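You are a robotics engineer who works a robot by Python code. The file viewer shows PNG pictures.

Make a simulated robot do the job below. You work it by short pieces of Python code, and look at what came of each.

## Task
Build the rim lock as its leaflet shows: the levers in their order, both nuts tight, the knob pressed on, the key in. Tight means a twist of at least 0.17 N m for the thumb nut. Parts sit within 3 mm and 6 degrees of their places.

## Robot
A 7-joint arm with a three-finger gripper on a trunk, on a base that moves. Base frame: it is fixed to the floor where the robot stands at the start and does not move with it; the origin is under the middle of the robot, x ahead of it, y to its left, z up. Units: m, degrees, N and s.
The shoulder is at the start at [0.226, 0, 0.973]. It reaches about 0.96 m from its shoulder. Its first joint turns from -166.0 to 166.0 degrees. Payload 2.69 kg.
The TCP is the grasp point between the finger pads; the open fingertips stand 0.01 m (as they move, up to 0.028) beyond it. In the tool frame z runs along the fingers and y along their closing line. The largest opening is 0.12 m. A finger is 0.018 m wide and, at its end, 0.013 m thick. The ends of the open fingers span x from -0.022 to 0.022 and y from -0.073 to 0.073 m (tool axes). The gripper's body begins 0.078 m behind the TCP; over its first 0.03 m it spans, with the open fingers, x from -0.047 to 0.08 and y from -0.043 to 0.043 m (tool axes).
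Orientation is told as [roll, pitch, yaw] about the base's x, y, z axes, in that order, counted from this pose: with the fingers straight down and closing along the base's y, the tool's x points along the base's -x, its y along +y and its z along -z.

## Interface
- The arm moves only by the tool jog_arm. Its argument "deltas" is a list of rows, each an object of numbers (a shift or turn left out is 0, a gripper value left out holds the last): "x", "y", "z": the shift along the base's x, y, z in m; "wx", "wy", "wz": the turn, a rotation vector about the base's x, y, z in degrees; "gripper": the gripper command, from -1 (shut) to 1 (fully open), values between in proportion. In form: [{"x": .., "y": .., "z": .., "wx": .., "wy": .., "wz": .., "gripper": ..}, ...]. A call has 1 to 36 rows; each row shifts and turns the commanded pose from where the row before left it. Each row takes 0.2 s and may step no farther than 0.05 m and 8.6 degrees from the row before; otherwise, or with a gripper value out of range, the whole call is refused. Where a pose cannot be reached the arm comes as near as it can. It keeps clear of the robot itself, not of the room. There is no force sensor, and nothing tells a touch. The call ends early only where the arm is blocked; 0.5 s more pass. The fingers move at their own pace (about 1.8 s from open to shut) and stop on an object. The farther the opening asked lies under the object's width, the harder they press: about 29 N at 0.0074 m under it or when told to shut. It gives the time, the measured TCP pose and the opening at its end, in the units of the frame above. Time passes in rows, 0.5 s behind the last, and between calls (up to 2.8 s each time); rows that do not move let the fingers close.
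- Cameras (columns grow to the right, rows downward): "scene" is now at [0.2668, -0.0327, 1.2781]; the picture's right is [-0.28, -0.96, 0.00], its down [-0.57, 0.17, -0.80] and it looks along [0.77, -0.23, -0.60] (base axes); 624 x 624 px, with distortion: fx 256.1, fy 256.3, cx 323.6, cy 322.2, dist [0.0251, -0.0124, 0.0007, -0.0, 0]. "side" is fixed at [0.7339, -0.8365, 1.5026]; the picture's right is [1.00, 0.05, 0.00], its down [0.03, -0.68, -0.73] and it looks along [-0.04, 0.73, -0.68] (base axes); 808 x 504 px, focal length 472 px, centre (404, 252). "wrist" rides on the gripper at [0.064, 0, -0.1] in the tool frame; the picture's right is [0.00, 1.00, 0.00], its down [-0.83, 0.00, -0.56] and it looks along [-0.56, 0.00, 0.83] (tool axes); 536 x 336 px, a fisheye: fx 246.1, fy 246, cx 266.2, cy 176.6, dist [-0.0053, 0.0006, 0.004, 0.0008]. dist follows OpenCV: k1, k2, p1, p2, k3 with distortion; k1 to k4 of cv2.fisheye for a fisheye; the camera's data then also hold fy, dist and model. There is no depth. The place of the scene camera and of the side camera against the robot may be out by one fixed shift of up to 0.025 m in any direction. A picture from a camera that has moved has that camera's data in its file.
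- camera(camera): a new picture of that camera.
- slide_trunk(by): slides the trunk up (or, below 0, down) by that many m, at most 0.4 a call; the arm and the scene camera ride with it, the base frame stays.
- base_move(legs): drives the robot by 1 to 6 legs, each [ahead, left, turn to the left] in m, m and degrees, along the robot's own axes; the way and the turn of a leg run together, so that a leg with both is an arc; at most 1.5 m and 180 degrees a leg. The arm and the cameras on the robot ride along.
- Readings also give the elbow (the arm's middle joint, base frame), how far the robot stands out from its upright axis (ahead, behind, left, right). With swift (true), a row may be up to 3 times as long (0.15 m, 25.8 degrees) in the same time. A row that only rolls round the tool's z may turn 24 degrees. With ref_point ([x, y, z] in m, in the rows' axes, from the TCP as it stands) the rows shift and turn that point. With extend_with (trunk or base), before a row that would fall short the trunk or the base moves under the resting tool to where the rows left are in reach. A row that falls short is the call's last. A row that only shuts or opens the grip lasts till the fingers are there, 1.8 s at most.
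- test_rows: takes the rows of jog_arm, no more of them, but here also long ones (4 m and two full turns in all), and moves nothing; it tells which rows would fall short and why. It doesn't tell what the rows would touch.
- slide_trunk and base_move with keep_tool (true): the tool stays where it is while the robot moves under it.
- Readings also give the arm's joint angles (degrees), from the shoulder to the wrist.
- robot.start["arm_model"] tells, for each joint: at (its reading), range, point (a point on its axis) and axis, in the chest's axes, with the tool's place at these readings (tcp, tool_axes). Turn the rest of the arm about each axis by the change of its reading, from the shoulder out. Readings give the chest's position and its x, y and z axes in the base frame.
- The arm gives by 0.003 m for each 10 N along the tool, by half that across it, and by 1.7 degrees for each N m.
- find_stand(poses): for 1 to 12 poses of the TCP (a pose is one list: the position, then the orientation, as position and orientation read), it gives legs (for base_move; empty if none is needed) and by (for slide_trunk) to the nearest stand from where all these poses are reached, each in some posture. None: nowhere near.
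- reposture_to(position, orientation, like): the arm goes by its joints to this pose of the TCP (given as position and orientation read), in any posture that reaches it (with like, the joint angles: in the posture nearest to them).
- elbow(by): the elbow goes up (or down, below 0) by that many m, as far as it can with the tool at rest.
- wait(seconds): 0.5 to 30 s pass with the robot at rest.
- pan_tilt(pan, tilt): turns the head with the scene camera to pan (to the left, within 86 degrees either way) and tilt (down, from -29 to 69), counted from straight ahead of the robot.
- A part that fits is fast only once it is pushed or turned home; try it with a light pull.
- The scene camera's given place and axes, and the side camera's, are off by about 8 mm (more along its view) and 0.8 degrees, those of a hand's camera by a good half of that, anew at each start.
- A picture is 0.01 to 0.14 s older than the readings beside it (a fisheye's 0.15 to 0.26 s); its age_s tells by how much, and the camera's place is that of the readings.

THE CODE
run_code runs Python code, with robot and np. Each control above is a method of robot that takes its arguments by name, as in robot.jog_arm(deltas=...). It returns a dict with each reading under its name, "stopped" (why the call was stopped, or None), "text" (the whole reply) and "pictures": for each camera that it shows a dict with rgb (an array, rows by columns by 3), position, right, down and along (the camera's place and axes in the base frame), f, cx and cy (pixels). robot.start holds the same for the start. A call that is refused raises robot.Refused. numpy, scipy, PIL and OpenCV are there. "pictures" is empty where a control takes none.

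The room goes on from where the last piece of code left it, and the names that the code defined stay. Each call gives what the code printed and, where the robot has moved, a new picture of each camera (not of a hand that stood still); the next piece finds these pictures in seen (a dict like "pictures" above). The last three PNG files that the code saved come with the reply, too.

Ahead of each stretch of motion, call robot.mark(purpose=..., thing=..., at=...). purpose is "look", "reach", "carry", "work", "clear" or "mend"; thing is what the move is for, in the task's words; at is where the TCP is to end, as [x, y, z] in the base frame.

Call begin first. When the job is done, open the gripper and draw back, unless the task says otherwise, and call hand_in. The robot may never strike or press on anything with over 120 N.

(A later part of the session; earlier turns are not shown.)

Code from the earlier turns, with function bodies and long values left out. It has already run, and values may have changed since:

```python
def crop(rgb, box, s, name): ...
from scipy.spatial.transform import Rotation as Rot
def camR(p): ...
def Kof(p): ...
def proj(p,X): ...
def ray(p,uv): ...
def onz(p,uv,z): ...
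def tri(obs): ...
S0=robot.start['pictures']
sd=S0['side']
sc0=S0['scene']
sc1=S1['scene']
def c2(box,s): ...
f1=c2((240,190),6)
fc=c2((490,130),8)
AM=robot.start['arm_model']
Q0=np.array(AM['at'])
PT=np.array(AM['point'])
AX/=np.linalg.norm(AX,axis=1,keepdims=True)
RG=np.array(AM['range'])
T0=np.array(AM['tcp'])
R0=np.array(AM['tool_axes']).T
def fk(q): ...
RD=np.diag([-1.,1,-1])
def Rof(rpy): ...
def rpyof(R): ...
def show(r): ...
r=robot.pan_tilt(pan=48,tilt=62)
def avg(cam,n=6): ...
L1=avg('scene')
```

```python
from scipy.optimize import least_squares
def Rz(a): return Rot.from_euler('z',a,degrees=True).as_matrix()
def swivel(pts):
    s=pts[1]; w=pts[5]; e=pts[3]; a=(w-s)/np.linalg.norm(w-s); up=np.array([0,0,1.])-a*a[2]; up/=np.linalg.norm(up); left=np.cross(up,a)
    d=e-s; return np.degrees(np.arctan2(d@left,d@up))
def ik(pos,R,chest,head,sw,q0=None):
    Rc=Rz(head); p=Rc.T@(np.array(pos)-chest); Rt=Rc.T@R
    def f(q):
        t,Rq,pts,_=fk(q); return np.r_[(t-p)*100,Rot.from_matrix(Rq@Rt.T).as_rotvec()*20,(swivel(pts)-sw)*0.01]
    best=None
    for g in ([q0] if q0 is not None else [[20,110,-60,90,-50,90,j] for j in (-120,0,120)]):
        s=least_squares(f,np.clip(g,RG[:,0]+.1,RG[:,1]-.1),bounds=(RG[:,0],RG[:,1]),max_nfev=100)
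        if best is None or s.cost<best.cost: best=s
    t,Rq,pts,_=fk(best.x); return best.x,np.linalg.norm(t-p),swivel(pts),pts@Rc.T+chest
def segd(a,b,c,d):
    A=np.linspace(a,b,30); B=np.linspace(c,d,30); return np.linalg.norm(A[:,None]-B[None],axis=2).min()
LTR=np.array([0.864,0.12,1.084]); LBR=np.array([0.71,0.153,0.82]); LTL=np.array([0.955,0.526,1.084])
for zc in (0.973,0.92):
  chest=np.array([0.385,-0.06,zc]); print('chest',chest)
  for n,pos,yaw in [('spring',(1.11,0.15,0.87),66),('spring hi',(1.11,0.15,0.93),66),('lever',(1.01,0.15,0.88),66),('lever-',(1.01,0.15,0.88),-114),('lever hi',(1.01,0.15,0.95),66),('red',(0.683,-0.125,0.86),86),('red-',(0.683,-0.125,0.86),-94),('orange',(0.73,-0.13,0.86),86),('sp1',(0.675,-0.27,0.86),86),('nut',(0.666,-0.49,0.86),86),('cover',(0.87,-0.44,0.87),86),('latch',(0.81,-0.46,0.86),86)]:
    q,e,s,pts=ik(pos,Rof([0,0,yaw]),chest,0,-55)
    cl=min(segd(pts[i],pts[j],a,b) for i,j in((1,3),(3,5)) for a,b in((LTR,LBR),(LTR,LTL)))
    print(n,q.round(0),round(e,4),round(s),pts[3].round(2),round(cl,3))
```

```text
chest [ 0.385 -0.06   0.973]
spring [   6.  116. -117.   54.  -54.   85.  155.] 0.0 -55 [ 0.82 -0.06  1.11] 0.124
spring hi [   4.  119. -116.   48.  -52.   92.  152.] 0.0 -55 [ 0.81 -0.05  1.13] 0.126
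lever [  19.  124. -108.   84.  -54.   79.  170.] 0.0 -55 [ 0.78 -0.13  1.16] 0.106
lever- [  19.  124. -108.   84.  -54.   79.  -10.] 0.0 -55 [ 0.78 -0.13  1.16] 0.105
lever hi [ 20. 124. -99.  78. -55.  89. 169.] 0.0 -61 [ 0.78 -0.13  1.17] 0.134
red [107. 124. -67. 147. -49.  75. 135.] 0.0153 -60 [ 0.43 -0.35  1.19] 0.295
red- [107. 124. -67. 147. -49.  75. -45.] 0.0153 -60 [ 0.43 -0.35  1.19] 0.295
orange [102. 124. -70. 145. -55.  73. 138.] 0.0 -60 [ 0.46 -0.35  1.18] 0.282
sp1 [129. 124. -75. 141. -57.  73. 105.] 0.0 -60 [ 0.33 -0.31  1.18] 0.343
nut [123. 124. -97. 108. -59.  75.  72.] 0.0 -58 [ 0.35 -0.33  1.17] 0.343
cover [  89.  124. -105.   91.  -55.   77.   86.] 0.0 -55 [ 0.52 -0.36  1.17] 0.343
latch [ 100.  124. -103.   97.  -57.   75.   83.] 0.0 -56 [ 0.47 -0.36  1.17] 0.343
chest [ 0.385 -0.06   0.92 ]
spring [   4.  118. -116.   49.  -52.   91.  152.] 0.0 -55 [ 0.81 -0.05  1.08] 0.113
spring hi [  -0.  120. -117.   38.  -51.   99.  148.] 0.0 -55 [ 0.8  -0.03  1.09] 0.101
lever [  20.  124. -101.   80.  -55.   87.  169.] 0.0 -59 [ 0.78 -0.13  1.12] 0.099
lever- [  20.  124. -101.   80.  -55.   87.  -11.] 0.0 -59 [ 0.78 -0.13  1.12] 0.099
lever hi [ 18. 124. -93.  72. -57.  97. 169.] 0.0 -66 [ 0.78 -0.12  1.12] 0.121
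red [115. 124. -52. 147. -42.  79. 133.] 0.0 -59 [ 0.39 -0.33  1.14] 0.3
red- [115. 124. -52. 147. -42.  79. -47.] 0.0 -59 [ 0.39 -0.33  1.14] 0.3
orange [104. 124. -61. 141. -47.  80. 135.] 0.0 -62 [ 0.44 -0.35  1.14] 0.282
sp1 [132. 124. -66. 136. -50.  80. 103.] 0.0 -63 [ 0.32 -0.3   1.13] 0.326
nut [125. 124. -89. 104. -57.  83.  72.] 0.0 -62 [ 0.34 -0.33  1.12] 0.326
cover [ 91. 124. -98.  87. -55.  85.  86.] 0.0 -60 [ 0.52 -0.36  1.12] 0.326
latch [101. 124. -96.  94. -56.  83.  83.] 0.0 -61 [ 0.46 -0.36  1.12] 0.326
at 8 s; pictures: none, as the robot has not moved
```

```python
print(tri([(L1,(439.5,112)),(sc1,f1(997,255))]), tri([(L1,(75,114.5)),(sc1,f1(193,72)),(sd,(510,25))]), tri([(L1,(399.5,328.5)),(sc1,f1(712,992)),(sd,(414,181))]))
print(proj(sd,[0.861,0.122,1.084]))
for sx,sy in [(0.505,-0.06),(0.49,-0.12),(0.48,-0.16),(0.47,-0.2)]:
 for zc in (0.95,1.03):
  chest=np.array([sx-0.1,sy,zc]); out=[]
  for sw in (-45,-65,-85):
   for n,pos,yaw in [('spring',(1.10,0.15,0.90),-114),('lever',(1.01,0.15,0.87),-114),('nutL',(1.07,0.18,0.9),-114)]:
    q,e,s,pts=ik(pos,Rof([0,0,yaw]),chest,0,sw,[10,116,-110,70,-54,85,-10])
    cl=min(segd(pts[i],pts[j],a,b) for i,j in((1,3),(3,5)) for a,b in((LTR,LBR),(LTR,LTL)))
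    out.append(f"{n} sw{s:.0f} J4 {q[3]:.0f} cl {cl:.3f}"+(' X' if e>1e-3 else ''))
  print((sx,sy,zc),out)
```

```text
(array([0.8544, 0.1133, 1.0831]), [0.11828192897078171, 0.05576474732284266]) (array([0.9546, 0.5249, 1.0841]), [1.6984735971557152, 0.8709191454741918, 0.4373072619344648]) (array([0.7084, 0.1512, 0.8235]), [1.150160667349069, 1.1721616813820235, 1.4139830993554872])
[[487.1483  87.4999]]
(0.505, -0.06, 0.95) ['spring sw-49 J4 60 cl 0.132', 'lever sw-57 J4 88 cl 0.106', 'nutL sw-53 J4 66 cl 0.115', 'spring sw-65 J4 60 cl 0.139', 'lever sw-65 J4 88 cl 0.109', 'nutL sw-65 J4 66 cl 0.119', 'spring sw-85 J4 60 cl 0.145', 'lever sw-85 J4 88 cl 0.114', 'nutL sw-85 J4 66 cl 0.124']
(0.505, -0.06, 1.03) ['spring sw-45 J4 67 cl 0.153', 'lever sw-49 J4 92 cl 0.114', 'nutL sw-45 J4 72 cl 0.136', 'spring sw-65 J4 67 cl 0.156', 'lever sw-65 J4 92 cl 0.116', 'nutL sw-65 J4 72 cl 0.136', 'spring sw-85 J4 67 cl 0.156', 'lever sw-85 J4 92 cl 0.117', 'nutL sw-85 J4 72 cl 0.135']
(0.49, -0.12, 0.95) ['spring sw-45 J4 45 cl 0.120', 'lever sw-54 J4 77 cl 0.105', 'nutL sw-45 J4 52 cl 0.103', 'spring sw-65 J4 45 cl 0.128', 'lever sw-65 J4 77 cl 0.109', 'nutL sw-65 J4 52 cl 0.110', 'spring sw-85 J4 45 cl 0.133', 'lever sw-85 J4 77 cl 0.113', 'nutL sw-85 J4 52 cl 0.113']
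(0.49, -0.12, 1.03) ['spring sw-45 J4 53 cl 0.143', 'lever sw-45 J4 82 cl 0.112', 'nutL sw-45 J4 59 cl 0.127', 'spring sw-65 J4 53 cl 0.148', 'lever sw-65 J4 82 cl 0.116', 'nutL sw-65 J4 59 cl 0.128', 'spring sw-85 J4 53 cl 0.148', 'lever sw-85 J4 82 cl 0.117', 'nutL sw-85 J4 59 cl 0.127']
(0.48, -0.16, 0.95) ['spring sw-45 J4 26 cl 0.100', 'lever sw-49 J4 69 cl 0.101', 'nutL sw-45 J4 37 cl 0.088', 'spring sw-65 J4 26 cl 0.105', 'lever sw-65 J4 69 cl 0.107', 'nutL sw-65 J4 37 cl 0.094', 'spring sw-85 J4 26 cl 0.108', 'lever sw-85 J4 69 cl 0.111', 'nutL sw-85 J4 37 cl 0.097']
(0.48, -0.16, 1.03) ['spring sw-45 J4 40 cl 0.130', 'lever sw-45 J4 74 cl 0.110', 'nutL sw-45 J4 47 cl 0.114', 'spring sw-65 J4 40 cl 0.134', 'lever sw-65 J4 74 cl 0.114', 'nutL sw-65 J4 47 cl 0.117', 'spring sw-85 J4 40 cl 0.134', 'lever sw-85 J4 74 cl 0.115', 'nutL sw-85 J4 47 cl 0.116']
(0.47, -0.2, 0.95) ['spring sw-49 J4 12 cl 0.089 X', 'lever sw-45 J4 59 cl 0.096', 'nutL sw-45 J4 11 cl 0.060 X', 'spring sw-65 J4 11 cl 0.089 X', 'lever sw-65 J4 59 cl 0.103', 'nutL sw-65 J4 11 cl 0.060 X', 'spring sw-85 J4 11 cl 0.089 X', 'lever sw-85 J4 59 cl 0.106', 'nutL sw-85 J4 11 cl 0.060 X']
(0.47, -0.2, 1.03) ['spring sw-45 J4 11 cl 0.091 X', 'lever sw-45 J4 64 cl 0.106', 'nutL sw-45 J4 25 cl 0.087', 'spring sw-65 J4 11 cl 0.091 X', 'lever sw-65 J4 64 cl 0.110', 'nutL sw-65 J4 25 cl 0.088', 'spring sw-85 J4 11 cl 0.091 X', 'lever sw-85 J4 64 cl 0.111', 'nutL sw-85 J4 25 cl 0.088']
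at 8 s; pictures: none, as the robot has not moved
```

```python
SD=avg('side',8); print(SD['sd'])
crop(SD['rgb'],(510,145,600,215),14,'a.png')
# case corners bottom / top in the side picture
b1=onz(sd,fc(250,512),0.84)[0]; b2=onz(sd,fc(612,630),0.84)[0]; print(b1,b2,np.linalg.norm(b1-b2))
for z in (0.87,0.875,0.88):
    print(z,[onz(sd,fc(*uv),z)[0] for uv in [(272,418),(622,540),(795,290),(450,190)]])
crop(SD['rgb'],(360,310,480,440),9,'b.png')
crop(L1['rgb'],(205,160,325,210),12,'c.png')
```

```text
0.7190525531768799
[0.9673 0.0905 0.84  ] [1.0631 0.0379 0.84  ] 0.10931232134382561
0.87 [array([0.9693, 0.0957, 0.87  ]), array([1.0594, 0.0401, 0.87  ]), array([1.1385, 0.1723, 0.87  ]), array([1.043 , 0.2257, 0.87  ])]
0.875 [array([0.9674, 0.0884, 0.875 ]), array([1.0568, 0.0332, 0.875 ]), array([1.1353, 0.1644, 0.875 ]), array([1.0406, 0.2173, 0.875 ])]
0.88 [array([0.9656, 0.081 , 0.88  ]), array([1.0542, 0.0263, 0.88  ]), array([1.1321, 0.1564, 0.88  ]), array([1.0381, 0.2089, 0.88  ])]
at 8 s; pictures: a.png, b.png, c.png
```

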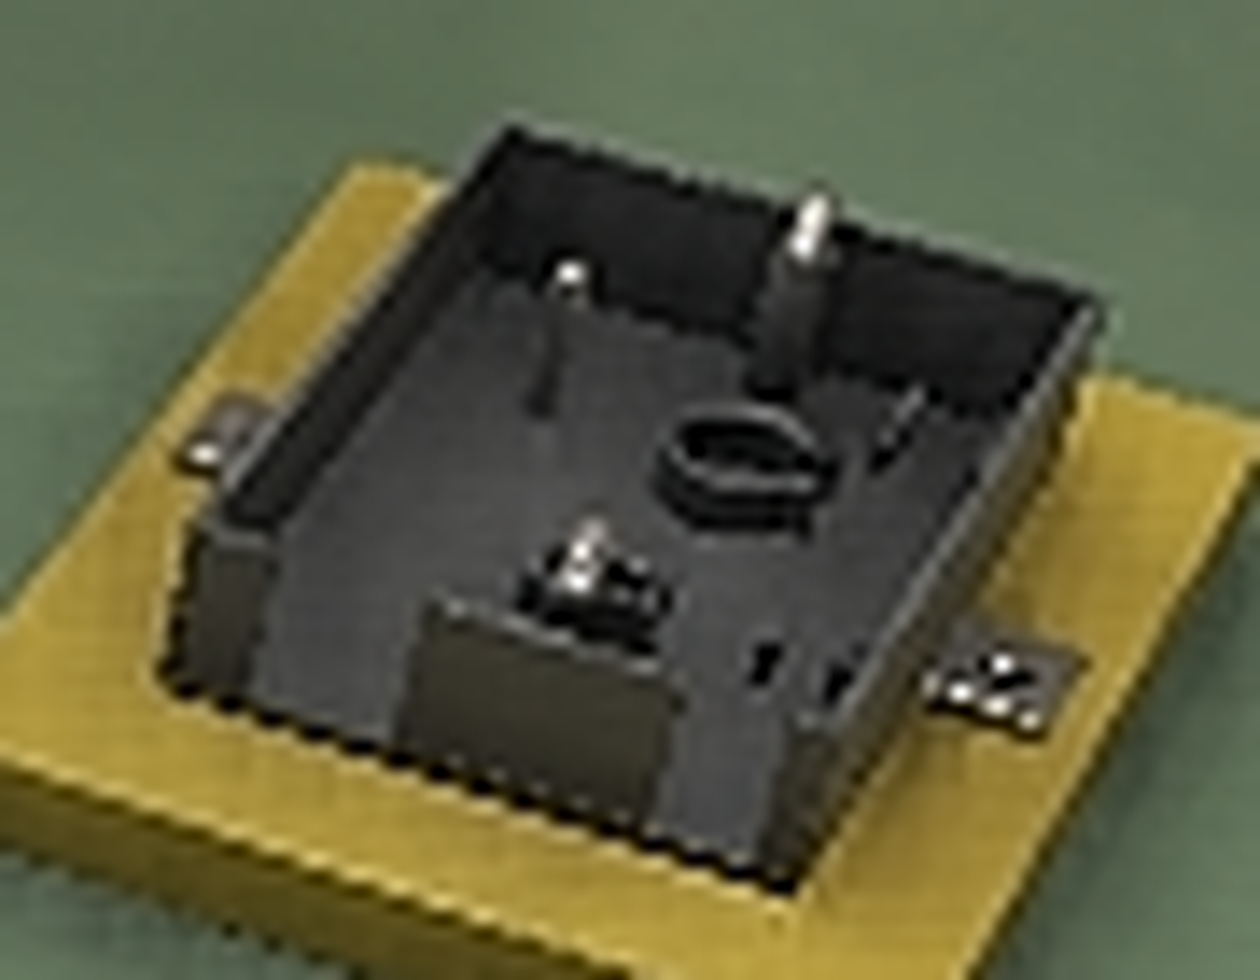

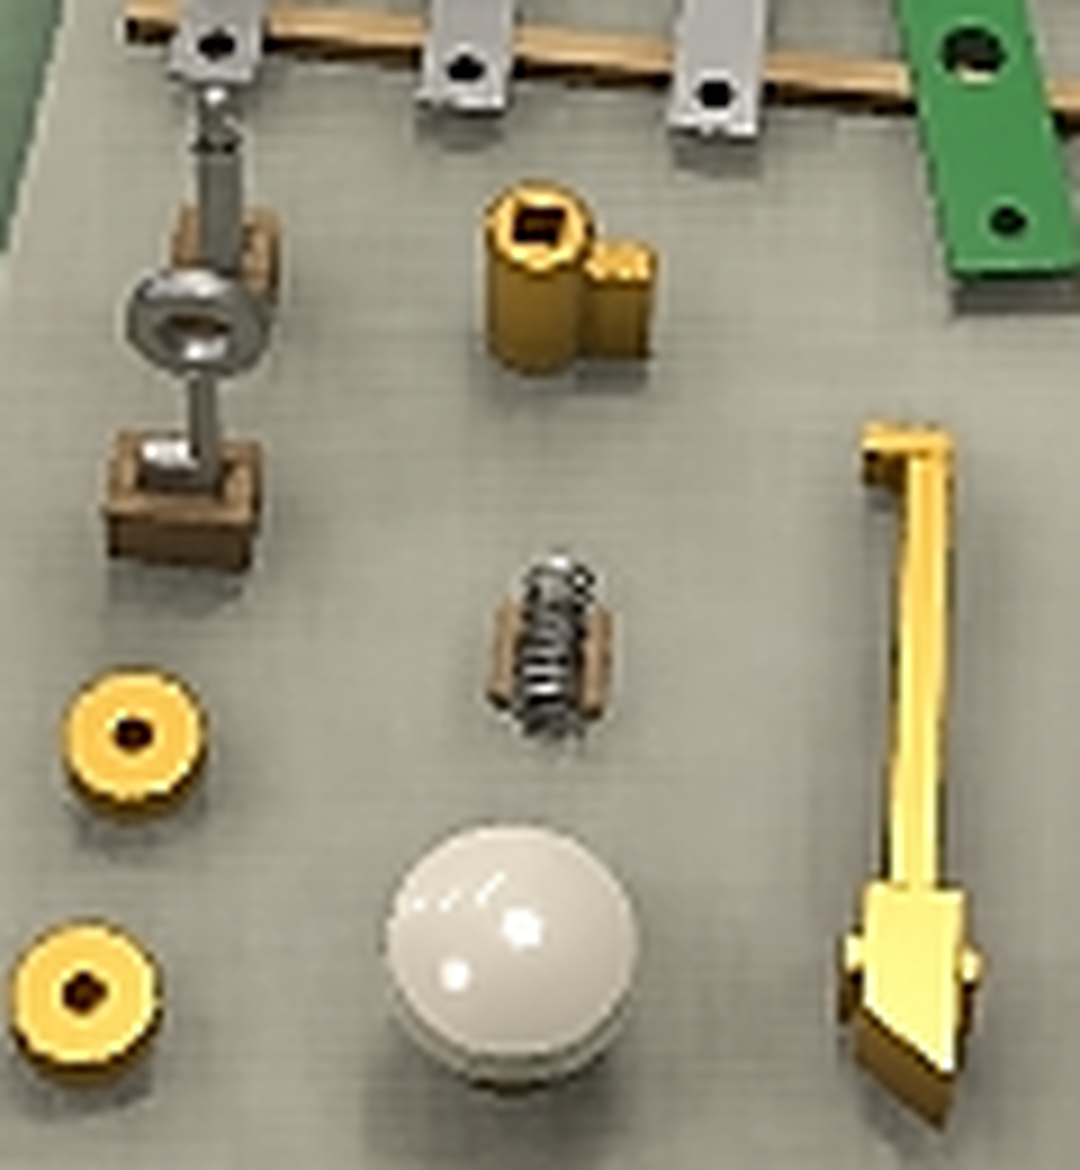

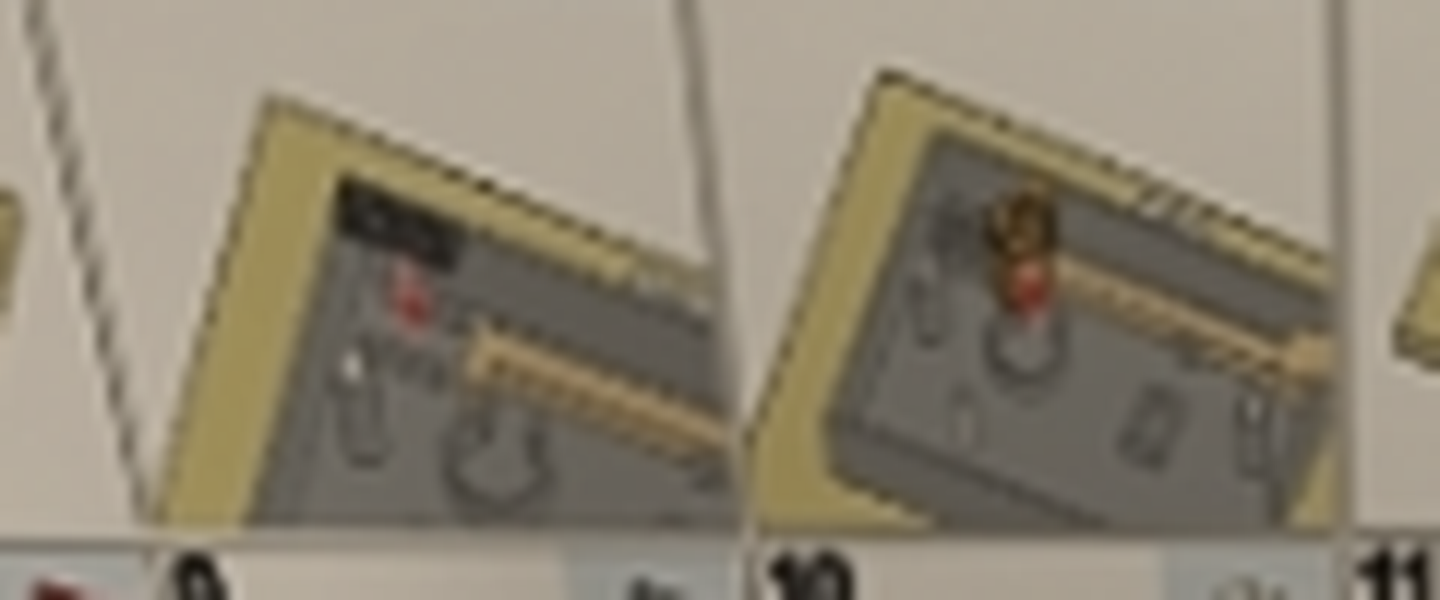

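```python
from scipy.optimize import minimize
UU=np.array([0.972,-0.237,0]); VV=np.array([0.237,0.972,0]); LTR=np.array([0.854,0.113,1.084])
hd=-40; chest=np.array([0.47,-0.06,1.025])-Rz(hd)@[0.1,0,0]
qe,e,s,pts=ik((0.93,-0.17,1.0),Rof([0,0,-105]),chest,hd,-62,[10,120,-100,90,-54,85,-40]); print(qe,e,s)
def world(q,chest=chest,hd=hd):
    t,R,pts,_=fk(q); Rc=Rz(hd); return Rc@t+chest,Rc@R,pts@Rc.T+chest
def segstat(qa,qb,n=15):
    W=[world(qa+(qb-qa)*s) for s in np.linspace(0,1,n)]
    T=np.array([w[0] for w in W]); E=np.array([w[2][3] for w in W]); Wr=np.array([w[2][5] for w in W])
    a,b=T[0],T[-1]; lin=a+(b-a)*np.linspace(0,1,n)[:,None]
    dev=np.linalg.norm(T-lin,axis=1).max(); sink=min(a[2],b[2])-T[:,2].min()
    return dev,sink,T,E,Wr
headc=chest+Rz(hd)@[0.05,0,0.33]
def cost(qv,ret=False):
    c=0; info=[]
    for qa,qb in((Q0,qv),(qv,qe)):
        dev,sink,T,E,Wr=segstat(qa,qb)
        c+=np.linalg.norm(np.diff(T,axis=0),axis=1).sum()+0.002*np.linalg.norm(qa-qb)
        c+=200*max(0,dev-0.15)**2+200*max(0,sink-0.02)**2
        c+=200*(np.maximum(0,0.99-E[:,2])**2).max()
        c+=200*(np.maximum(0,T@UU-1.02)**2).max()
        hdist=min(np.linalg.norm(Wr-headc,axis=1).min(),np.linalg.norm(T-headc,axis=1).min()); c+=200*max(0,0.3-hdist)**2
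        ld=min(np.linalg.norm(Wr-LTR,axis=1).min(),np.linalg.norm(T-LTR,axis=1).min()); c+=200*max(0,0.25-ld)**2
        info.append((dev,sink,E[:,2].min(),(T@UU).max(),hdist,ld,T[:,2].max(),T[:,1].min()))
    return (c,np.array(info)) if ret else c
res=[]
for g in ([0,95,0,60,0,0,0],[20,100,30,60,40,10,20],[0,100,-50,60,-20,10,0],[0,100,30,40,-50,10,0]):
    s=minimize(cost,np.array(g,float),method='Powell',bounds=RG+[4,-4],options=dict(maxfev=900,xtol=0.5)); res.append(s); print(s.x.round(0),cost(s.x,True),world(s.x)[0])
```

```text
[ 30.0654 124.     -85.8257  99.8264 -55.832   87.9392 -44.5939] 2.2675202683686628e-06 -64.81428729829672
[ 77. 110. -38.  63.  70. 111.  10.] (np.float64(2.169461108585999), array([[ 0.1494,  0.    ,  1.1715,  0.4872,  0.2847,  0.6665,  1.5175, -0.3821],
       [ 0.1731,  0.    ,  1.1715,  0.9443,  0.308 ,  0.2659,  1.5175, -0.3375]])) [ 0.349  -0.3375  1.5175]
[ 64.  79. -29.  82.  40. 108.   7.] (np.float64(1.8809300439701828), array([[ 0.1519,  0.    ,  0.9893,  0.5093,  0.2791,  0.6665,  1.3572, -0.3876],
       [ 0.1722,  0.    ,  0.9893,  0.9443,  0.3204,  0.2457,  1.3484, -0.3876]])) [ 0.4294 -0.3876  1.3379]
[ 81.  85. -33.  83.  57. 111.   9.] (np.float64(1.9574573903923056), array([[ 0.1397,  0.    ,  1.026 ,  0.4872,  0.2832,  0.6665,  1.3805, -0.3821],
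       [ 0.1687,  0.    ,  1.026 ,  0.9443,  0.2927,  0.2641,  1.3789, -0.3582]])) [ 0.3095 -0.3582  1.3678]
[ 67. 119. -40.  62.  81. 108.  10.] (np.float64(2.2510121810768853), array([[ 0.1543,  0.    ,  1.1833,  0.4872,  0.2869,  0.6665,  1.5826, -0.3846],
       [ 0.1734,  0.    ,  1.225 ,  0.9443,  0.3019,  0.2429,  1.5826, -0.3057]])) [ 0.4072 -0.3057  1.5826]
at 8 s; pictures: none, as the robot has not moved
```

```python
robot.mark(purpose='reach',thing='work stand at the lock parts',at=[0.41,-0.38,1.1])
r=robot.base_move(legs=[[0.257,-0.328,22]]); show(r)
r=robot.slide_trunk(by=0.05); show(r)
r=robot.pan_tilt(pan=32,tilt=45); show(r); print(r['text'])
```

```text
{'stopped': None, 'clock': 11.3, 'position': [0.4017, -0.3868, 1.0463], 'orientation': [0.1, 0.0, -40.7], 'gripper_width': 0.1202, 'joint angles': [-4.4, 112.6, 52.0, 114.1, 51.3, 111.2, 55.0], 'elbow': [0.7127, -0.2802, 1.1306], 'robot x, y, heading': [0.2953, 0.0842, -40.5], 'chest position': [0.3909, -0.0004, 0.973]}
{'stopped': None, 'clock': 12.5, 'position': [0.4003, -0.3875, 1.0977], 'orientation': [0.1, 0.0, -40.7], 'gripper_width': 0.1202, 'joint angles': [-4.5, 112.6, 52.0, 114.1, 51.3, 111.2, 55.1], 'elbow': [0.7108, -0.2815, 1.181], 'robot x, y, heading': [0.2953, 0.0838, -40.5], 'chest position': [0.3902, -0.0007, 1.0234]}
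{'stopped': None, 'clock': 13.7, 'position': [0.4002, -0.3874, 1.098], 'orientation': [0.1, 0.0, -40.7], 'gripper_width': 0.1202, 'joint angles': [-4.5, 112.7, 52.0, 114.0, 51.3, 111.2, 55.1], 'elbow': [0.7108, -0.2815, 1.181], 'robot x, y, heading': [0.2953, 0.0838, -40.5], 'chest position': [0.3901, -0.0006, 1.0234]}
clock: 13.7
position: [0.4002, -0.3874, 1.098]
orientation: [0.1, 0.0, -40.7]
gripper_width: 0.1202
joint angles: [-4.5, 112.7, 52.0, 114.0, 51.3, 111.2, 55.1]
elbow: [0.7108, -0.2815, 1.181]
trunk travel left (down, up): [-0.6, 0.013]
robot x, y, heading: [0.2953, 0.0838, -40.5]
stands out: [0.628, 0.306, 0.306, 0.368]
chest position: [0.3901, -0.0006, 1.0234]
chest axes: [[0.7588, -0.6513, 0.0], [0.6513, 0.7588, 0.0], [0.0, 0.0, 1.0]]
head pan, tilt: [32.2, 45.1]
at 14 s; pictures: scene, wrist, side
```

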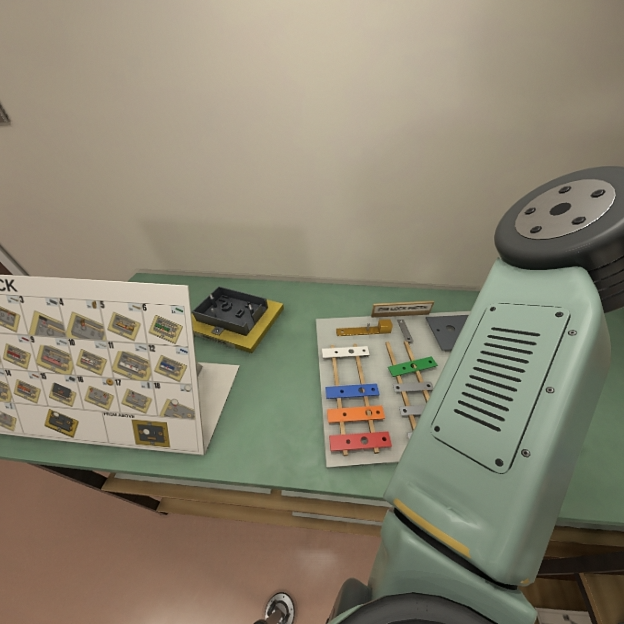

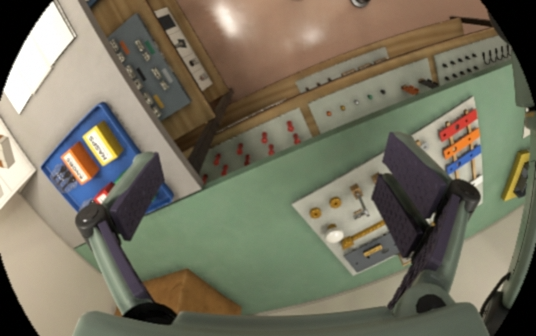

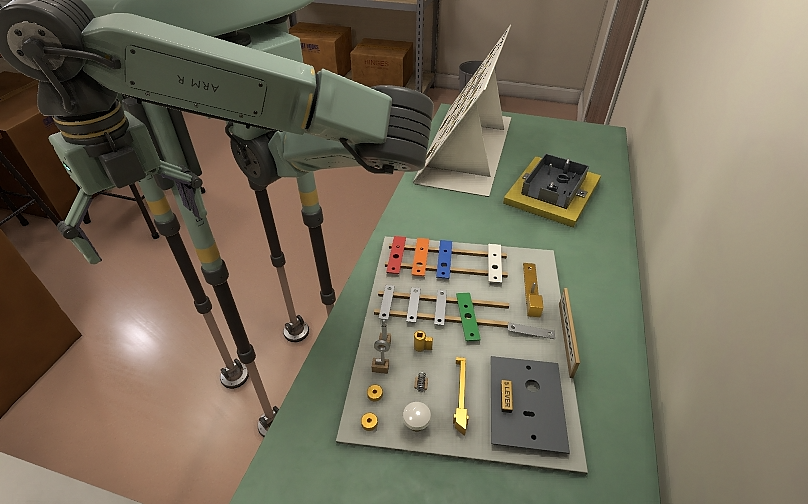

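```python
S3={'scene':avg('scene'),'wrist':avg('wrist')}
CH=np.array(r['chest position']); HD=-40.6
qv=np.array([64,81,-29,82,40,108,7.])
qe,e,s,pts=ik((0.93,-0.19,1.02),Rof([0,0,-105]),CH,HD,-66,[10,120,-100,90,-54,85,-40]); print(qe)
for qa,qb in((Q0,qv),(qv,qe)):
    for s in np.linspace(0,1,6):
        t,R,p=world(qa+(qb-qa)*s,CH,HD); print(t.round(2),'wrist',p[5].round(2),'elbow',p[3].round(2),round(p[3]@UU,2))
tv,Rv,_=world(qv,CH,HD); print(rpyof(Rv))
```

```text
[ 29.7158 124.     -84.3013  96.1896 -55.6042  91.2354 -46.9984]
[ 0.4  -0.39  1.1 ] wrist [ 0.4  -0.39  1.33] elbow [ 0.71 -0.28  1.18] 0.76
[ 0.33 -0.35  1.19] wrist [ 0.41 -0.35  1.41] elbow [ 0.67 -0.34  1.15] 0.73
[ 0.31 -0.31  1.27] wrist [ 0.46 -0.35  1.45] elbow [ 0.61 -0.38  1.12] 0.68
[ 0.34 -0.29  1.33] wrist [ 0.52 -0.4   1.44] elbow [ 0.54 -0.41  1.08] 0.63
[ 0.39 -0.32  1.36] wrist [ 0.55 -0.49  1.39] elbow [ 0.47 -0.43  1.04] 0.56
[ 0.42 -0.38  1.34] wrist [ 0.52 -0.59  1.29] elbow [ 0.39 -0.42  1.  ] 0.48
[ 0.42 -0.38  1.34] wrist [ 0.52 -0.59  1.29] elbow [ 0.39 -0.42  1.  ] 0.48
[ 0.6  -0.3   1.34] wrist [ 0.66 -0.53  1.32] elbow [ 0.44 -0.43  1.05] 0.53
[ 0.74 -0.21  1.28] wrist [ 0.77 -0.44  1.33] elbow [ 0.49 -0.42  1.1 ] 0.57
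[ 0.83 -0.16  1.17] wrist [ 0.85 -0.35  1.31] elbow [ 0.53 -0.4   1.14] 0.61
[ 0.89 -0.16  1.08] wrist [ 0.9  -0.26  1.29] elbow [ 0.57 -0.37  1.19] 0.64
[ 0.93 -0.19  1.02] wrist [ 0.93 -0.19  1.26] elbow [ 0.6  -0.33  1.23] 0.66
[-127.698    67.3533  170.6172]
at 14 s; pictures: none, as the robot has not moved
```

```python
chest=CH; hd=HD; BC=np.array([0.295,0.084])
def segstat(qa,qb,n=11):
    W=[world(qa+(qb-qa)*s,CH,HD) for s in np.linspace(0,1,n)]
    T=np.array([w[0] for w in W]); E=np.array([w[2][3] for w in W]); Wr=np.array([w[2][5] for w in W])
    a,b=T[0],T[-1]; lin=a+(b-a)*np.linspace(0,1,n)[:,None]
    return np.linalg.norm(T-lin,axis=1).max(),min(a[2],b[2])-T[:,2].min(),T,E,Wr
def cost(qv,ret=False):
    c=0; info=[]
    for qa,qb in((Q0,qv),(qv,qe)):
        dev,sink,T,E,Wr=segstat(qa,qb)
        c+=np.linalg.norm(np.diff(T,axis=0),axis=1).sum()+0.002*np.linalg.norm(qa-qb)
        c+=300*max(0,dev-0.16)**2+200*max(0,sink-0.02)**2
        ez=np.where(E@UU>0.53,0.99,0.9); c+=200*(np.maximum(0,ez-E[:,2])**2).max()
        c+=200*(np.maximum(0,T@UU-1.02)**2).max()
        hdist=min(np.linalg.norm(Wr[:,:2]-BC,axis=1).min(),np.linalg.norm(T[:,:2]-BC,axis=1).min()); c+=400*max(0,0.47-hdist)**2
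        ld=min(np.linalg.norm(Wr-LTR,axis=1).min(),np.linalg.norm(T-LTR,axis=1).min()); c+=200*max(0,0.25-ld)**2
        info.append((dev,sink,E[:,2].min(),(T@UU).max(),hdist,ld,T[:,2].max(),T[:,1].min()))
    return (c,np.array(info)) if ret else c
res=[]
for g in ([64,79,-29,70,40,100,7],[40,80,0,60,40,10,20],[30,100,-50,50,-20,10,0],[0,100,40,40,-50,10,0],[60,80,-60,70,60,40,0]):
    s=minimize(cost,np.array(g,float),method='SLSQP',bounds=RG+[4,-4],options=dict(maxiter=150,eps=0.1,ftol=1e-7)); 
    s=minimize(lambda x:cost(x*50),s.x/50,method='Nelder-Mead',bounds=(RG+[4,-4])/50,options=dict(maxfev=700)); s.x=s.x*50
    res.append(s); print(s.x.round(0),cost(s.x,True),world(s.x,CH,HD)[0])
```

```text
[ 56.  75. -31.  68.  40. 111.   8.] (np.float64(2.512084142374597), array([[ 0.1682,  0.    ,  0.9605,  0.5743,  0.4368,  0.6751,  1.3455, -0.4925],
       [ 0.1929,  0.    ,  0.9605,  0.949 ,  0.5725,  0.275 ,  1.3232, -0.4925]])) [ 0.4707 -0.4925  1.2889]
[ 56.  75. -32.  68.  41. 111.  30.] (np.float64(2.519605685016191), array([[ 0.1687,  0.    ,  0.9608,  0.575 ,  0.437 ,  0.6751,  1.3462, -0.493 ],
       [ 0.193 ,  0.    ,  0.9608,  0.949 ,  0.5725,  0.2746,  1.3233, -0.493 ]])) [ 0.4714 -0.493   1.2891]
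[ 23.  79. -22.  58.  13. 111.   0.] (np.float64(2.194261629496793), array([[ 0.1785,  0.    ,  0.9895,  0.804 ,  0.4484,  0.5689,  1.3638, -0.3951],
       [ 0.1876,  0.    ,  0.9895,  0.949 ,  0.6031,  0.238 ,  1.3262, -0.3951]])) [ 0.7309 -0.3951  1.3083]
[ 23.  79. -22.  58.  13. 111.   5.] (np.float64(2.19395138644376), array([[ 0.1785,  0.    ,  0.9895,  0.804 ,  0.4484,  0.5689,  1.3637, -0.395 ],
       [ 0.1876,  0.    ,  0.9895,  0.949 ,  0.6031,  0.238 ,  1.3262, -0.395 ]])) [ 0.7308 -0.395   1.3083]
[ 56.  75. -31.  68.  40. 111.   0.] (np.float64(2.5124625261982043), array([[ 0.1683,  0.    ,  0.9605,  0.5744,  0.4368,  0.6751,  1.3454, -0.4927],
       [ 0.1929,  0.    ,  0.9605,  0.949 ,  0.5729,  0.2751,  1.3232, -0.4927]])) [ 0.4708 -0.4927  1.2888]
at 14 s; pictures: none, as the robot has not moved
```

```python
qv=np.array([32,88,-24,52,20,108,5.]); print(cost(qv,True))
for qa,qb in((Q0,qv),(qv,qe)):
    for s in np.linspace(0,1,6):
        t,R,p=world(qa+(qb-qa)*s,CH,HD); print(t.round(2),'wrist',p[5].round(2),'elbow',p[3].round(2),round(p[3]@UU,2))
tv,Rv,_=world(qv,CH,HD)
info=cost(qv,True)[1]
if info[:,0].max()<0.2 and info[:,2].min()>1.02:
    robot.mark(purpose='look',thing='lock case',at=[1.05,0.13,0.93])
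    try:
        r=robot.reposture_to(position=list(tv),orientation=list(rpyof(Rv)),like=list(qv)); show(r)
        if np.abs(np.array(r['joint angles'])-qv).max()<20:
            r=robot.reposture_to(position=[0.93,-0.19,1.02],orientation=[0,0,-105],like=list(qe)); show(r)
    except robot.Refused as e: print('refused',e)
```

```text
(np.float64(2.445317121849482), array([[ 0.1811,  0.    ,  1.043 ,  0.7499,  0.443 ,  0.6482,  1.4139, -0.4343],
       [ 0.1907,  0.    ,  1.043 ,  0.949 ,  0.6022,  0.2594,  1.3891, -0.4343]]))
[ 0.4  -0.39  1.1 ] wrist [ 0.4  -0.39  1.33] elbow [ 0.71 -0.28  1.18] 0.76
[ 0.36 -0.37  1.21] wrist [ 0.46 -0.38  1.42] elbow [ 0.69 -0.31  1.16] 0.75
[ 0.38 -0.35  1.31] wrist [ 0.55 -0.4   1.47] elbow [ 0.67 -0.34  1.13] 0.74
[ 0.45 -0.34  1.39] wrist [ 0.65 -0.44  1.46] elbow [ 0.65 -0.37  1.11] 0.72
[ 0.56 -0.37  1.41] wrist [ 0.73 -0.52  1.39] elbow [ 0.62 -0.39  1.08] 0.7
[ 0.67 -0.43  1.38] wrist [ 0.77 -0.62  1.27] elbow [ 0.59 -0.41  1.04] 0.67
[ 0.67 -0.43  1.38] wrist [ 0.77 -0.62  1.27] elbow [ 0.59 -0.41  1.04] 0.67
[ 0.76 -0.29  1.38] wrist [ 0.82 -0.52  1.34] elbow [ 0.59 -0.4   1.08] 0.67
[ 0.84 -0.18  1.31] wrist [ 0.86 -0.41  1.37] elbow [ 0.6  -0.39  1.12] 0.67
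[ 0.9  -0.13  1.21] wrist [ 0.9  -0.32  1.36] elbow [ 0.6  -0.37  1.16] 0.67
[ 0.93 -0.14  1.1 ] wrist [ 0.92 -0.24  1.32] elbow [ 0.6  -0.35  1.2 ] 0.67
[ 0.93 -0.19  1.02] wrist [ 0.93 -0.19  1.26] elbow [ 0.6  -0.33  1.23] 0.66
refused it found no way there; nothing moved
at 14 s; pictures: scene, wrist, side
```

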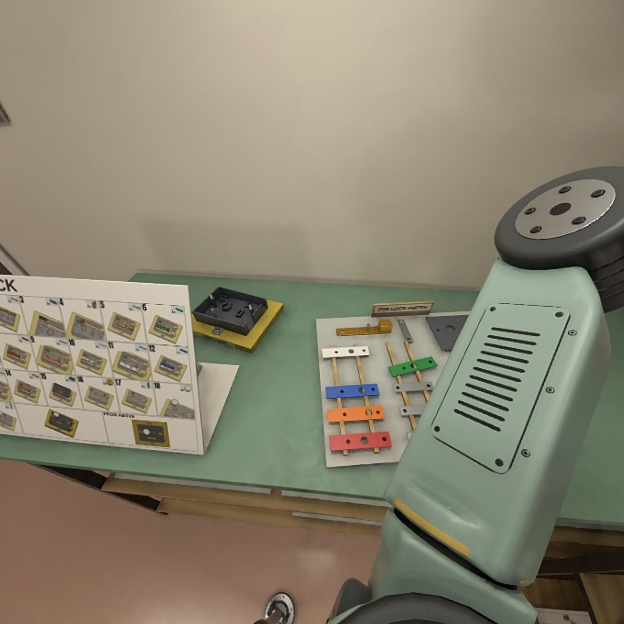

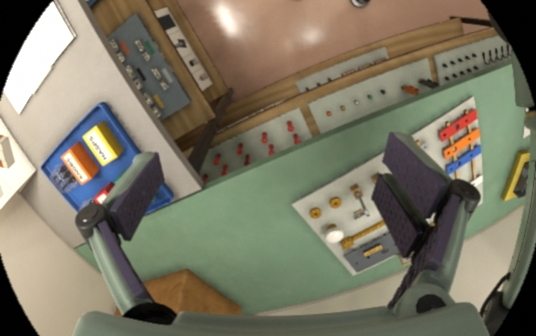

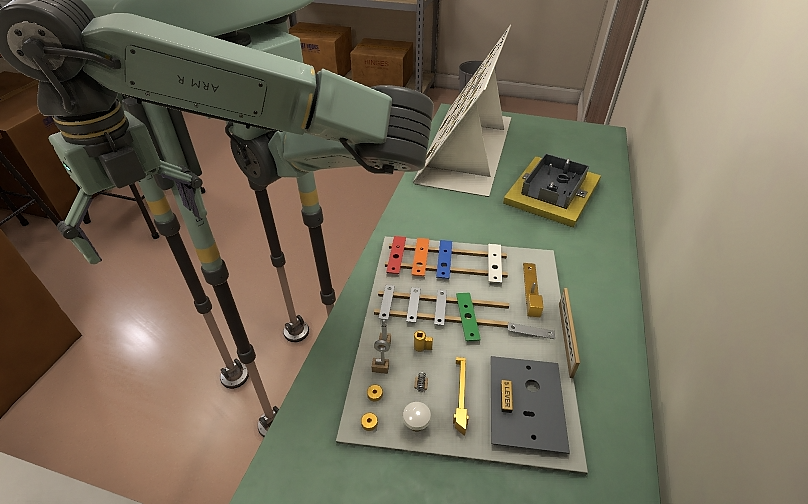

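```python
def costN(x,ret=False):
    V=[Q0]+list(x.reshape(-1,7))+[qe]; c=0; info=[]
    for qa,qb in zip(V[:-1],V[1:]):
        dev,sink,T,E,Wr=segstat(qa,qb,7)
        c+=np.linalg.norm(np.diff(T,axis=0),axis=1).sum()+0.003*np.linalg.norm(qa-qb)
        c+=300*max(0,dev-0.11)**2+300*max(0,sink-0.015)**2
        c+=300*(np.maximum(0,1.03-E[:,2])**2).max()
        c+=200*(np.maximum(0,T@UU-1.02)**2).max()+200*(np.maximum(0,1.02-T[:,2])**2).max()
        hdist=min(np.linalg.norm(Wr[:,:2]-BC,axis=1).min(),np.linalg.norm(T[:,:2]-BC,axis=1).min()); c+=400*max(0,0.48-hdist)**2
        ld=min(np.linalg.norm(Wr-LTR,axis=1).min(),np.linalg.norm(T-LTR,axis=1).min()); c+=200*max(0,0.25-ld)**2
        info.append((dev,sink,E[:,2].min(),(T@UU).max(),hdist,ld,T[:,2].max(),T[:,1].min()))
    return (c,np.array(info)) if ret else c
res=[]
for g in ([10,95,25,70,40,100,30, 28,95,-45,60,-10,100,-10],[20,95,30,60,40,50,30, 40,95,-45,60,-30,30,-10]):
    s=minimize(lambda x:costN(x*50),np.array(g)/50,method='SLSQP',bounds=np.tile((RG+[8,-8])/50,(2,1)),options=dict(maxiter=80,eps=2e-3)); s.x=s.x*50
    res.append(s); print(s.x.round(0),costN(s.x,True),[world(q,CH,HD)[0] for q in s.x.reshape(-1,7)])
```

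```text
[ -3.  85.  11.  80.  25. 107.  26.  37.  87. -39.  80. -10. 107.  -9.] (np.float64(1.701486890678305), array([[ 0.0676,  0.    ,  1.0289,  0.6506,  0.4786,  0.594 ,  1.3289, -0.3871],
       [ 0.0879,  0.    ,  1.0289,  0.8006,  0.4792,  0.4148,  1.3625, -0.3552],
       [ 0.0863,  0.    ,  1.0293,  0.949 ,  0.5747,  0.2594,  1.2627, -0.25  ]])) [array([ 0.5827, -0.3552,  1.3289]), array([ 0.7627, -0.25  ,  1.2627])]
[ -3.  85.  13.  79.  23. 107.  24.  37.  87. -43.  80. -16. 107. -13.] (np.float64(1.7002709199557826), array([[ 0.0674,  0.    ,  1.0287,  0.6501,  0.4784,  0.5967,  1.3278, -0.3871],
       [ 0.104 ,  0.    ,  1.0287,  0.8313,  0.4792,  0.3852,  1.363 , -0.3585],
       [ 0.0718,  0.    ,  1.029 ,  0.949 ,  0.5972,  0.2667,  1.2277, -0.2398]])) [array([ 0.5814, -0.3585,  1.3278]), array([ 0.7968, -0.2398,  1.2277])]
at 14 s; pictures: none, as the robot has not moved
```

```python
vias=list(res[0].x.reshape(-1,7))
robot.mark(purpose='look',thing='lock case',at=[1.05,0.13,0.93])
try:
    for q in vias+[qe]:
        t,R,_=world(q,CH,HD)
        r=robot.reposture_to(position=[float(v) for v in t],orientation=[float(v) for v in rpyof(R)],like=[float(v) for v in q]); show(r)
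        if np.abs(np.array(r['joint angles'])-q).max()>25: print('other posture'); break
except robot.Refused as e: print('refused',e)
```

```text
{'stopped': None, 'clock': 16.0, 'position': [0.5821, -0.3552, 1.3284], 'orientation': [-49.5, 77.3, -65.7], 'gripper_width': 0.1202, 'joint angles': [-38.9, 113.1, 62.8, 80.1, -19.8, 105.0, 71.9], 'elbow': [0.7913, -0.1097, 1.177], 'robot x, y, heading': [0.2953, 0.0838, -40.5], 'chest position': [0.3899, -0.0006, 1.023]}
other posture
at 16 s; pictures: scene, wrist, side
```

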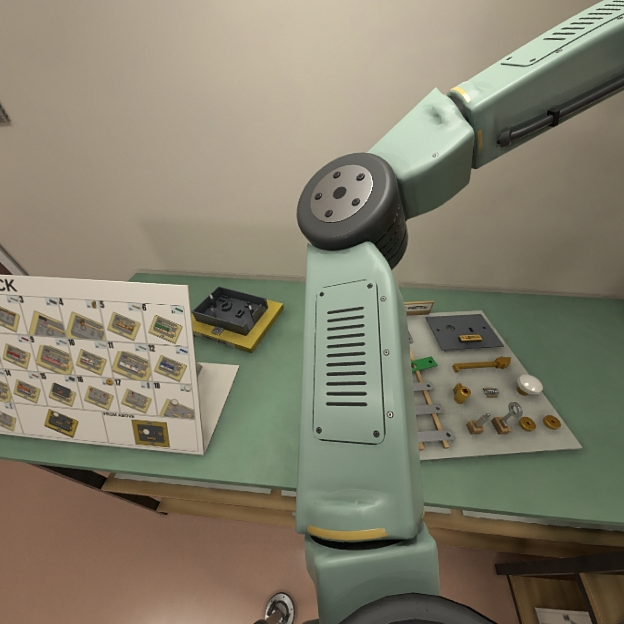

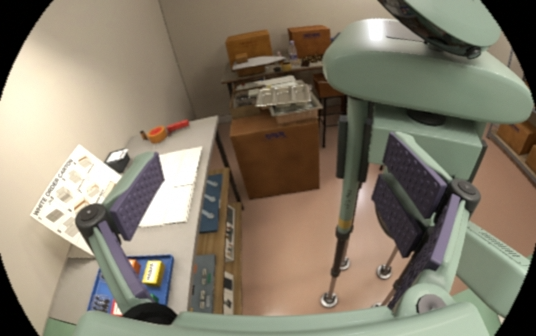

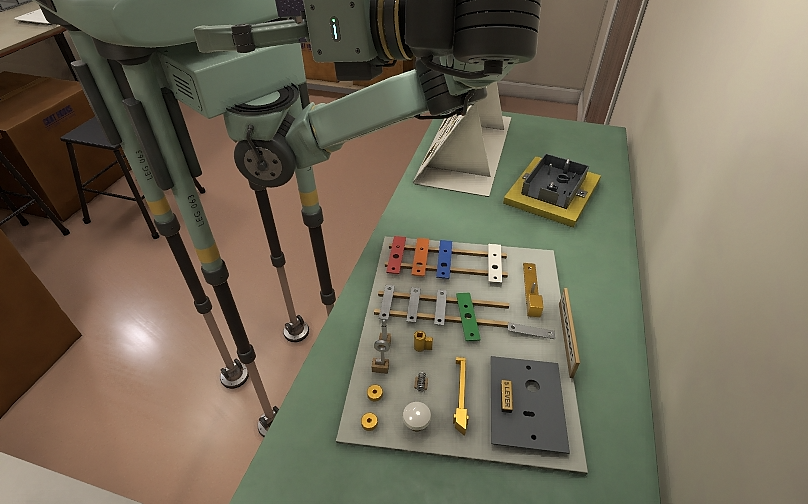

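```python
S4={'scene':avg('scene')}
qc=np.array(r['joint angles']); print(world(qc,CH,HD)[0], rpyof(world(qc,CH,HD)[1]))
def costE(qx,ret=False):
    dev,sink,T,E,Wr=segstat(qc,qx,11); t,R,p=world(qx,CH,HD)
    c=300*max(0,dev-0.13)**2+300*max(0,sink-0.015)**2+300*(np.maximum(0,1.05-E[:,2])**2).max()
    c+=200*(np.maximum(0,T@UU-1.02)**2).max()+200*(np.maximum(0,1.02-T[:,2])**2).max()
    hdist=min(np.linalg.norm(Wr[:,:2]-BC,axis=1).min(),np.linalg.norm(T[:,:2]-BC,axis=1).min()); c+=400*max(0,0.48-hdist)**2
    c+=np.linalg.norm(t-[0.95,-0.1,1.02])+0.5*np.linalg.norm(Rot.from_matrix(R@Rof([0,0,-105]).T).as_rotvec())+0.01*max(0,qx[2]+75)
    return (c,dev,sink,E[:,2].min(),hdist,t,rpyof(R),p[3]) if ret else c
print(costE(qe,True))
for g in (qe,[30,110,-80,80,-20,100,-20]):
    s=minimize(lambda x:costE(x*50),np.array(g)/50,method='SLSQP',bounds=(RG+[8,-8])/50,options=dict(maxiter=80,eps=2e-3)); print((s.x*50).round(0),costE(s.x*50,True))
qx=s.x*50
for s_ in np.linspace(0,1,7):
    t,R,p=world(qc+(qx-qc)*s_,CH,HD); print(t.round(2),'wrist',p[5].round(2),'elbow',p[3].round(2))
```

```text
[ 0.5825 -0.3548  1.3303] [-49.2269  77.3864 -65.4929]
(np.float64(51.98989340043212), np.float64(0.45412541359018005), np.float64(0.0), np.float64(1.1794869056219692), np.float64(0.25427609452552874), array([ 0.93, -0.19,  1.02]), array([  -0.,   -0., -105.]), array([ 0.5989, -0.333 ,  1.2276]))
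[-103.  116.   46.  122.   43.  107. -153.] (np.float64(1.4503612344657588), np.float64(0.03347771126802018), np.float64(0.0), np.float64(1.1794869056219692), np.float64(0.4783036422476604), array([ 0.726 , -0.1245,  1.0982]), array([   0.0608,   -0.1839, -105.0092]), array([0.6332, 0.2005, 1.2023]))
[ -97.  111.   62.  109.   60.  107. -137.] (np.float64(1.4718596532412282), np.float64(0.07726624443115461), np.float64(0.0), np.float64(1.166416945780052), np.float64(0.5245962812011803), array([ 0.8607, -0.0939,  1.0544]), array([   0.2121,   -0.0952, -104.8382]), array([0.6753, 0.1924, 1.1664]))
[ 0.58 -0.35  1.33] wrist [ 0.81 -0.42  1.36] elbow [ 0.79 -0.11  1.18]
[ 0.62 -0.35  1.27] wrist [ 0.84 -0.36  1.35] elbow [ 0.79 -0.05  1.18]
[ 0.66 -0.33  1.21] wrist [ 0.86 -0.31  1.34] elbow [0.79 0.   1.18]
[ 0.72 -0.29  1.15] wrist [ 0.87 -0.25  1.33] elbow [0.77 0.06 1.17]
[ 0.77 -0.24  1.11] wrist [ 0.87 -0.2   1.32] elbow [0.75 0.11 1.17]
[ 0.82 -0.17  1.08] wrist [ 0.87 -0.14  1.3 ] elbow [0.72 0.15 1.17]
[ 0.86 -0.09  1.05] wrist [ 0.86 -0.09  1.29] elbow [0.68 0.19 1.17]
at 16 s; pictures: none, as the robot has not moved
```

```python
def costM(qx,ret=False):
    c=0; info=[]
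    for qa,qb in((qc,qx),(qx,qe)):
        dev,sink,T,E,Wr=segstat(qa,qb,9)
        c+=np.linalg.norm(np.diff(T,axis=0),axis=1).sum()+0.002*np.linalg.norm(qa-qb)
        c+=300*max(0,dev-0.13)**2+300*max(0,sink-0.015)**2+300*(np.maximum(0,1.05-E[:,2])**2).max()
        c+=200*(np.maximum(0,T@UU-1.02)**2).max()+200*(np.maximum(0,1.02-T[:,2])**2).max()
        hdist=min(np.linalg.norm(Wr[:,:2]-BC,axis=1).min(),np.linalg.norm(T[:,:2]-BC,axis=1).min()); c+=400*max(0,0.5-hdist)**2
        info.append((dev,sink,E[:,2].min(),(T@UU).max(),hdist,T[:,2].max()))
    c+=0.01*max(0,qx[2]+55)
    return (c,np.array(info)) if ret else c
s=minimize(lambda x:costM(x*50),np.array([40,100,-60,70,0,100,-20])/50,method='SLSQP',bounds=(RG+[10,-10])/50,options=dict(maxiter=100,eps=2e-3)); qm=s.x*50
print(qm.round(0),costM(qm,True))
for qa,qb in((qc,qm),(qm,qe)):
  for s_ in np.linspace(0,1,5):
    t,R,p=world(qa+(qb-qa)*s_,CH,HD); print(t.round(2),'wrist',p[5].round(2),'elbow',p[3].round(2))
t,R,p=world(qm,CH,HD)
for sw in range(-180,180,30):
    q,e,s_,pts=ik(t,R,CH,HD,sw,qm if sw<0 else qc); print(sw,q.round(0),round(e,3),round(s_),pts[3].round(2))
```

```text
[-29.  89. -25.  40. -10. 105.  16.] (np.float64(2.091068015510306), array([[0.145 , 0.    , 1.0483, 0.9373, 0.4882, 1.4679],
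       [0.1441, 0.    , 1.0483, 0.9534, 0.6379, 1.3387]]))
[ 0.58 -0.35  1.33] wrist [ 0.81 -0.42  1.36] elbow [ 0.79 -0.11  1.18]
[ 0.63 -0.27  1.43] wrist [ 0.86 -0.33  1.44] elbow [ 0.8  -0.11  1.15]
[ 0.73 -0.17  1.47] wrist [ 0.95 -0.23  1.44] elbow [ 0.81 -0.12  1.12]
[ 0.85 -0.06  1.44] wrist [ 1.05 -0.14  1.36] elbow [ 0.82 -0.12  1.09]
[0.97 0.03 1.33] wrist [ 1.14 -0.1   1.22] elbow [ 0.82 -0.12  1.05]
[0.97 0.03 1.33] wrist [ 1.14 -0.1   1.22] elbow [ 0.82 -0.12  1.05]
[0.93 0.06 1.32] wrist [ 1.06 -0.14  1.33] elbow [ 0.79 -0.2   1.1 ]
[0.94 0.05 1.24] wrist [ 1.   -0.14  1.37] elbow [ 0.74 -0.27  1.14]
[ 0.96 -0.04  1.13] wrist [ 0.96 -0.15  1.34] elbow [ 0.67 -0.31  1.19]
[ 0.93 -0.19  1.02] wrist [ 0.93 -0.19  1.26] elbow [ 0.6  -0.33  1.23]
-180 [-38.  87.  -0.  40. -32. 108.  25.] 0.0 -180 [ 0.83 -0.08  1.04]
-150 [-28.  89. -29.  40.  -7. 105.  15.] 0.0 -150 [ 0.82 -0.13  1.05]
-120 [-21.  96. -57.  40.  19. 106.   4.] 0.0 -120 [ 0.81 -0.16  1.08]
-90 [-17. 106. -84.  39.  44. 111.  -5.] 0.0 -90 [ 0.8  -0.17  1.12]
-60 [-17. 111. -98.  40.  57. 115.  -8.] 0.0 -75 [ 0.79 -0.17  1.15]
-30 [-17. 111. -99.  40.  58. 115.  -8.] 0.0 -74 [ 0.79 -0.17  1.15]
0 [-49.  89.  30.  41. -59. 115.  33.] 0.001 148 [ 0.83 -0.03  1.05]
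30 [-48.  89.  30.  41. -59. 115.  33.] 0.001 149 [ 0.83 -0.03  1.05]
60 [-48.  89.  29.  41. -58. 115.  33.] 0.001 149 [ 0.83 -0.04  1.05]
90 [-48.  89.  29.  40. -58. 115.  33.] 0.0 150 [ 0.83 -0.04  1.05]
120 [-48.  89.  28.  40. -57. 115.  32.] 0.0 150 [ 0.83 -0.04  1.05]
150 [-47.  89.  28.  40. -57. 115.  32.] 0.0 151 [ 0.83 -0.04  1.05]
at 16 s; pictures: none, as the robot has not moved
```

```python
def j6_at(t,R,sw):
    w=t-R[:,2]*0.2354; s=CH+Rz(HD)@[0.1,0,0]; d=np.linalg.norm(w-s); a=(w-s)/d
    h=np.sqrt(max(0.3617**2-d*d/4,1e-6)); up=np.array([0,0,1.])-a*a[2]; up/=np.linalg.norm(up); left=np.cross(up,a)
    o=up*np.cos(np.radians(sw))+left*np.sin(np.radians(sw)); e=(s+w)/2+h*o; f=(w-e)/np.linalg.norm(w-e)
    n=o-f*(o@f); n/=np.linalg.norm(n); al=np.radians(5.6); f=f*np.cos(al)-n*np.sin(al)
    return np.degrees(np.arccos(f@R[:,2]))
print(j6_at(t,R,-150),j6_at(t,R,-90))
def costM(qx,ret=False):
    c=0; info=[]
    for qa,qb in((qc,qx),(qx,qe)):
        dev,sink,T,E,Wr=segstat(qa,qb,9)
        c+=np.linalg.norm(np.diff(T,axis=0),axis=1).sum()+0.002*np.linalg.norm(qa-qb)
        c+=300*max(0,dev-0.14)**2+300*max(0,sink-0.015)**2+300*(np.maximum(0,1.05-E[:,2])**2).max()
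        c+=300*(np.maximum(0,T@UU-1.02)**2).max()+300*(np.maximum(0,Wr@UU-1.02)**2).max()+200*(np.maximum(0,1.02-T[:,2])**2).max()
        hdist=min(np.linalg.norm(Wr[:,:2]-BC,axis=1).min(),np.linalg.norm(T[:,:2]-BC,axis=1).min()); c+=400*max(0,0.48-hdist)**2
        info.append((dev,sink,E[:,2].min(),(T@UU).max(),(Wr@UU).max(),hdist,T[:,2].max()))
    t,R,p=world(qx,CH,HD); jl=min(j6_at(t,R,sw) for sw in (160,130,100,70)); c+=0.01*max(0,118-jl)**2
    return (c,np.array(info),jl,swivel(fk(qx)[2])) if ret else c
for g in ([20,95,-50,60,-20,105,0],[10,95,-40,60,-30,110,0]):
    s=minimize(lambda x:costM(x*50),np.array(g)/50,method='SLSQP',bounds=(RG+[6,-6])/50,options=dict(maxiter=100,eps=2e-3)); qm=s.x*50
    print(qm.round(0),costM(qm,True))
t,R,p=world(qm,CH,HD); print(t,p[5],p[3])
for sw in range(-210,-30,20):
    q,e,s_,pts=ik(t,R,CH,HD,sw,qm); print(sw,q.round(0),round(e,3),round(s_),pts[3].round(2),round(segstat(qc,q)[0],3),round(segstat(q,qe)[0],3))
```

```text
104.8395619167878 111.15721710475167
[  1.  88.  -7.  55. -36. 109.  20.] (np.float64(1.438816886096745), array([[0.1447, 0.    , 1.0489, 0.9152, 1.0202, 0.4737, 1.4504],
       [0.1484, 0.    , 1.0489, 0.9545, 1.0202, 0.6401, 1.3451]]), np.float64(118.3554085939906), np.float64(-172.12269531562316))
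[  1.  88.  -7.  55. -36. 109.  17.] (np.float64(1.4387156560621719), array([[0.1447, 0.    , 1.0487, 0.915 , 1.0204, 0.4736, 1.4503],
       [0.1484, 0.    , 1.0487, 0.9545, 1.0204, 0.64  , 1.345 ]]), np.float64(118.3679617182733), np.float64(-172.04277111751395))
[ 0.8905 -0.2086  1.3434] [ 0.9434 -0.4362  1.315 ] [ 0.7392 -0.3014  1.0487]
-210 [ -3.  88.  -0.  55. -42. 111.  20.] 0.0 -180 [ 0.75 -0.29  1.05] 0.134 0.16
-190 [ -3.  88.  -0.  55. -42. 111.  20.] 0.0 -180 [ 0.75 -0.29  1.05] 0.134 0.16
-170 [  2.  89.  -9.  55. -35. 108.  16.] 0.0 -170 [ 0.74 -0.3   1.05] 0.148 0.145
-150 [ 11.  91. -27.  55. -19. 104.   7.] 0.0 -150 [ 0.7  -0.34  1.06] 0.178 0.119
-130 [ 18.  97. -44.  55.  -4. 102.  -2.] 0.0 -130 [ 0.67 -0.36  1.09] 0.21 0.099
-110 [ 24. 104. -61.  55.  12. 103. -11.] 0.0 -110 [ 0.64 -0.36  1.13] 0.243 0.084
-90 [ 27. 113. -77.  55.  28. 106. -20.] 0.0 -90 [ 0.62 -0.36  1.17] 0.274 0.076
-70 [ 28. 122. -95.  55.  43. 112. -28.] 0.0 -70 [ 0.61 -0.34  1.21] 0.303 0.074
-50 [ 28. 124. -99.  55.  46. 113. -30.] 0.0 -65 [ 0.61 -0.33  1.22] 0.309 0.075
at 16 s; pictures: none, as the robot has not moved
```

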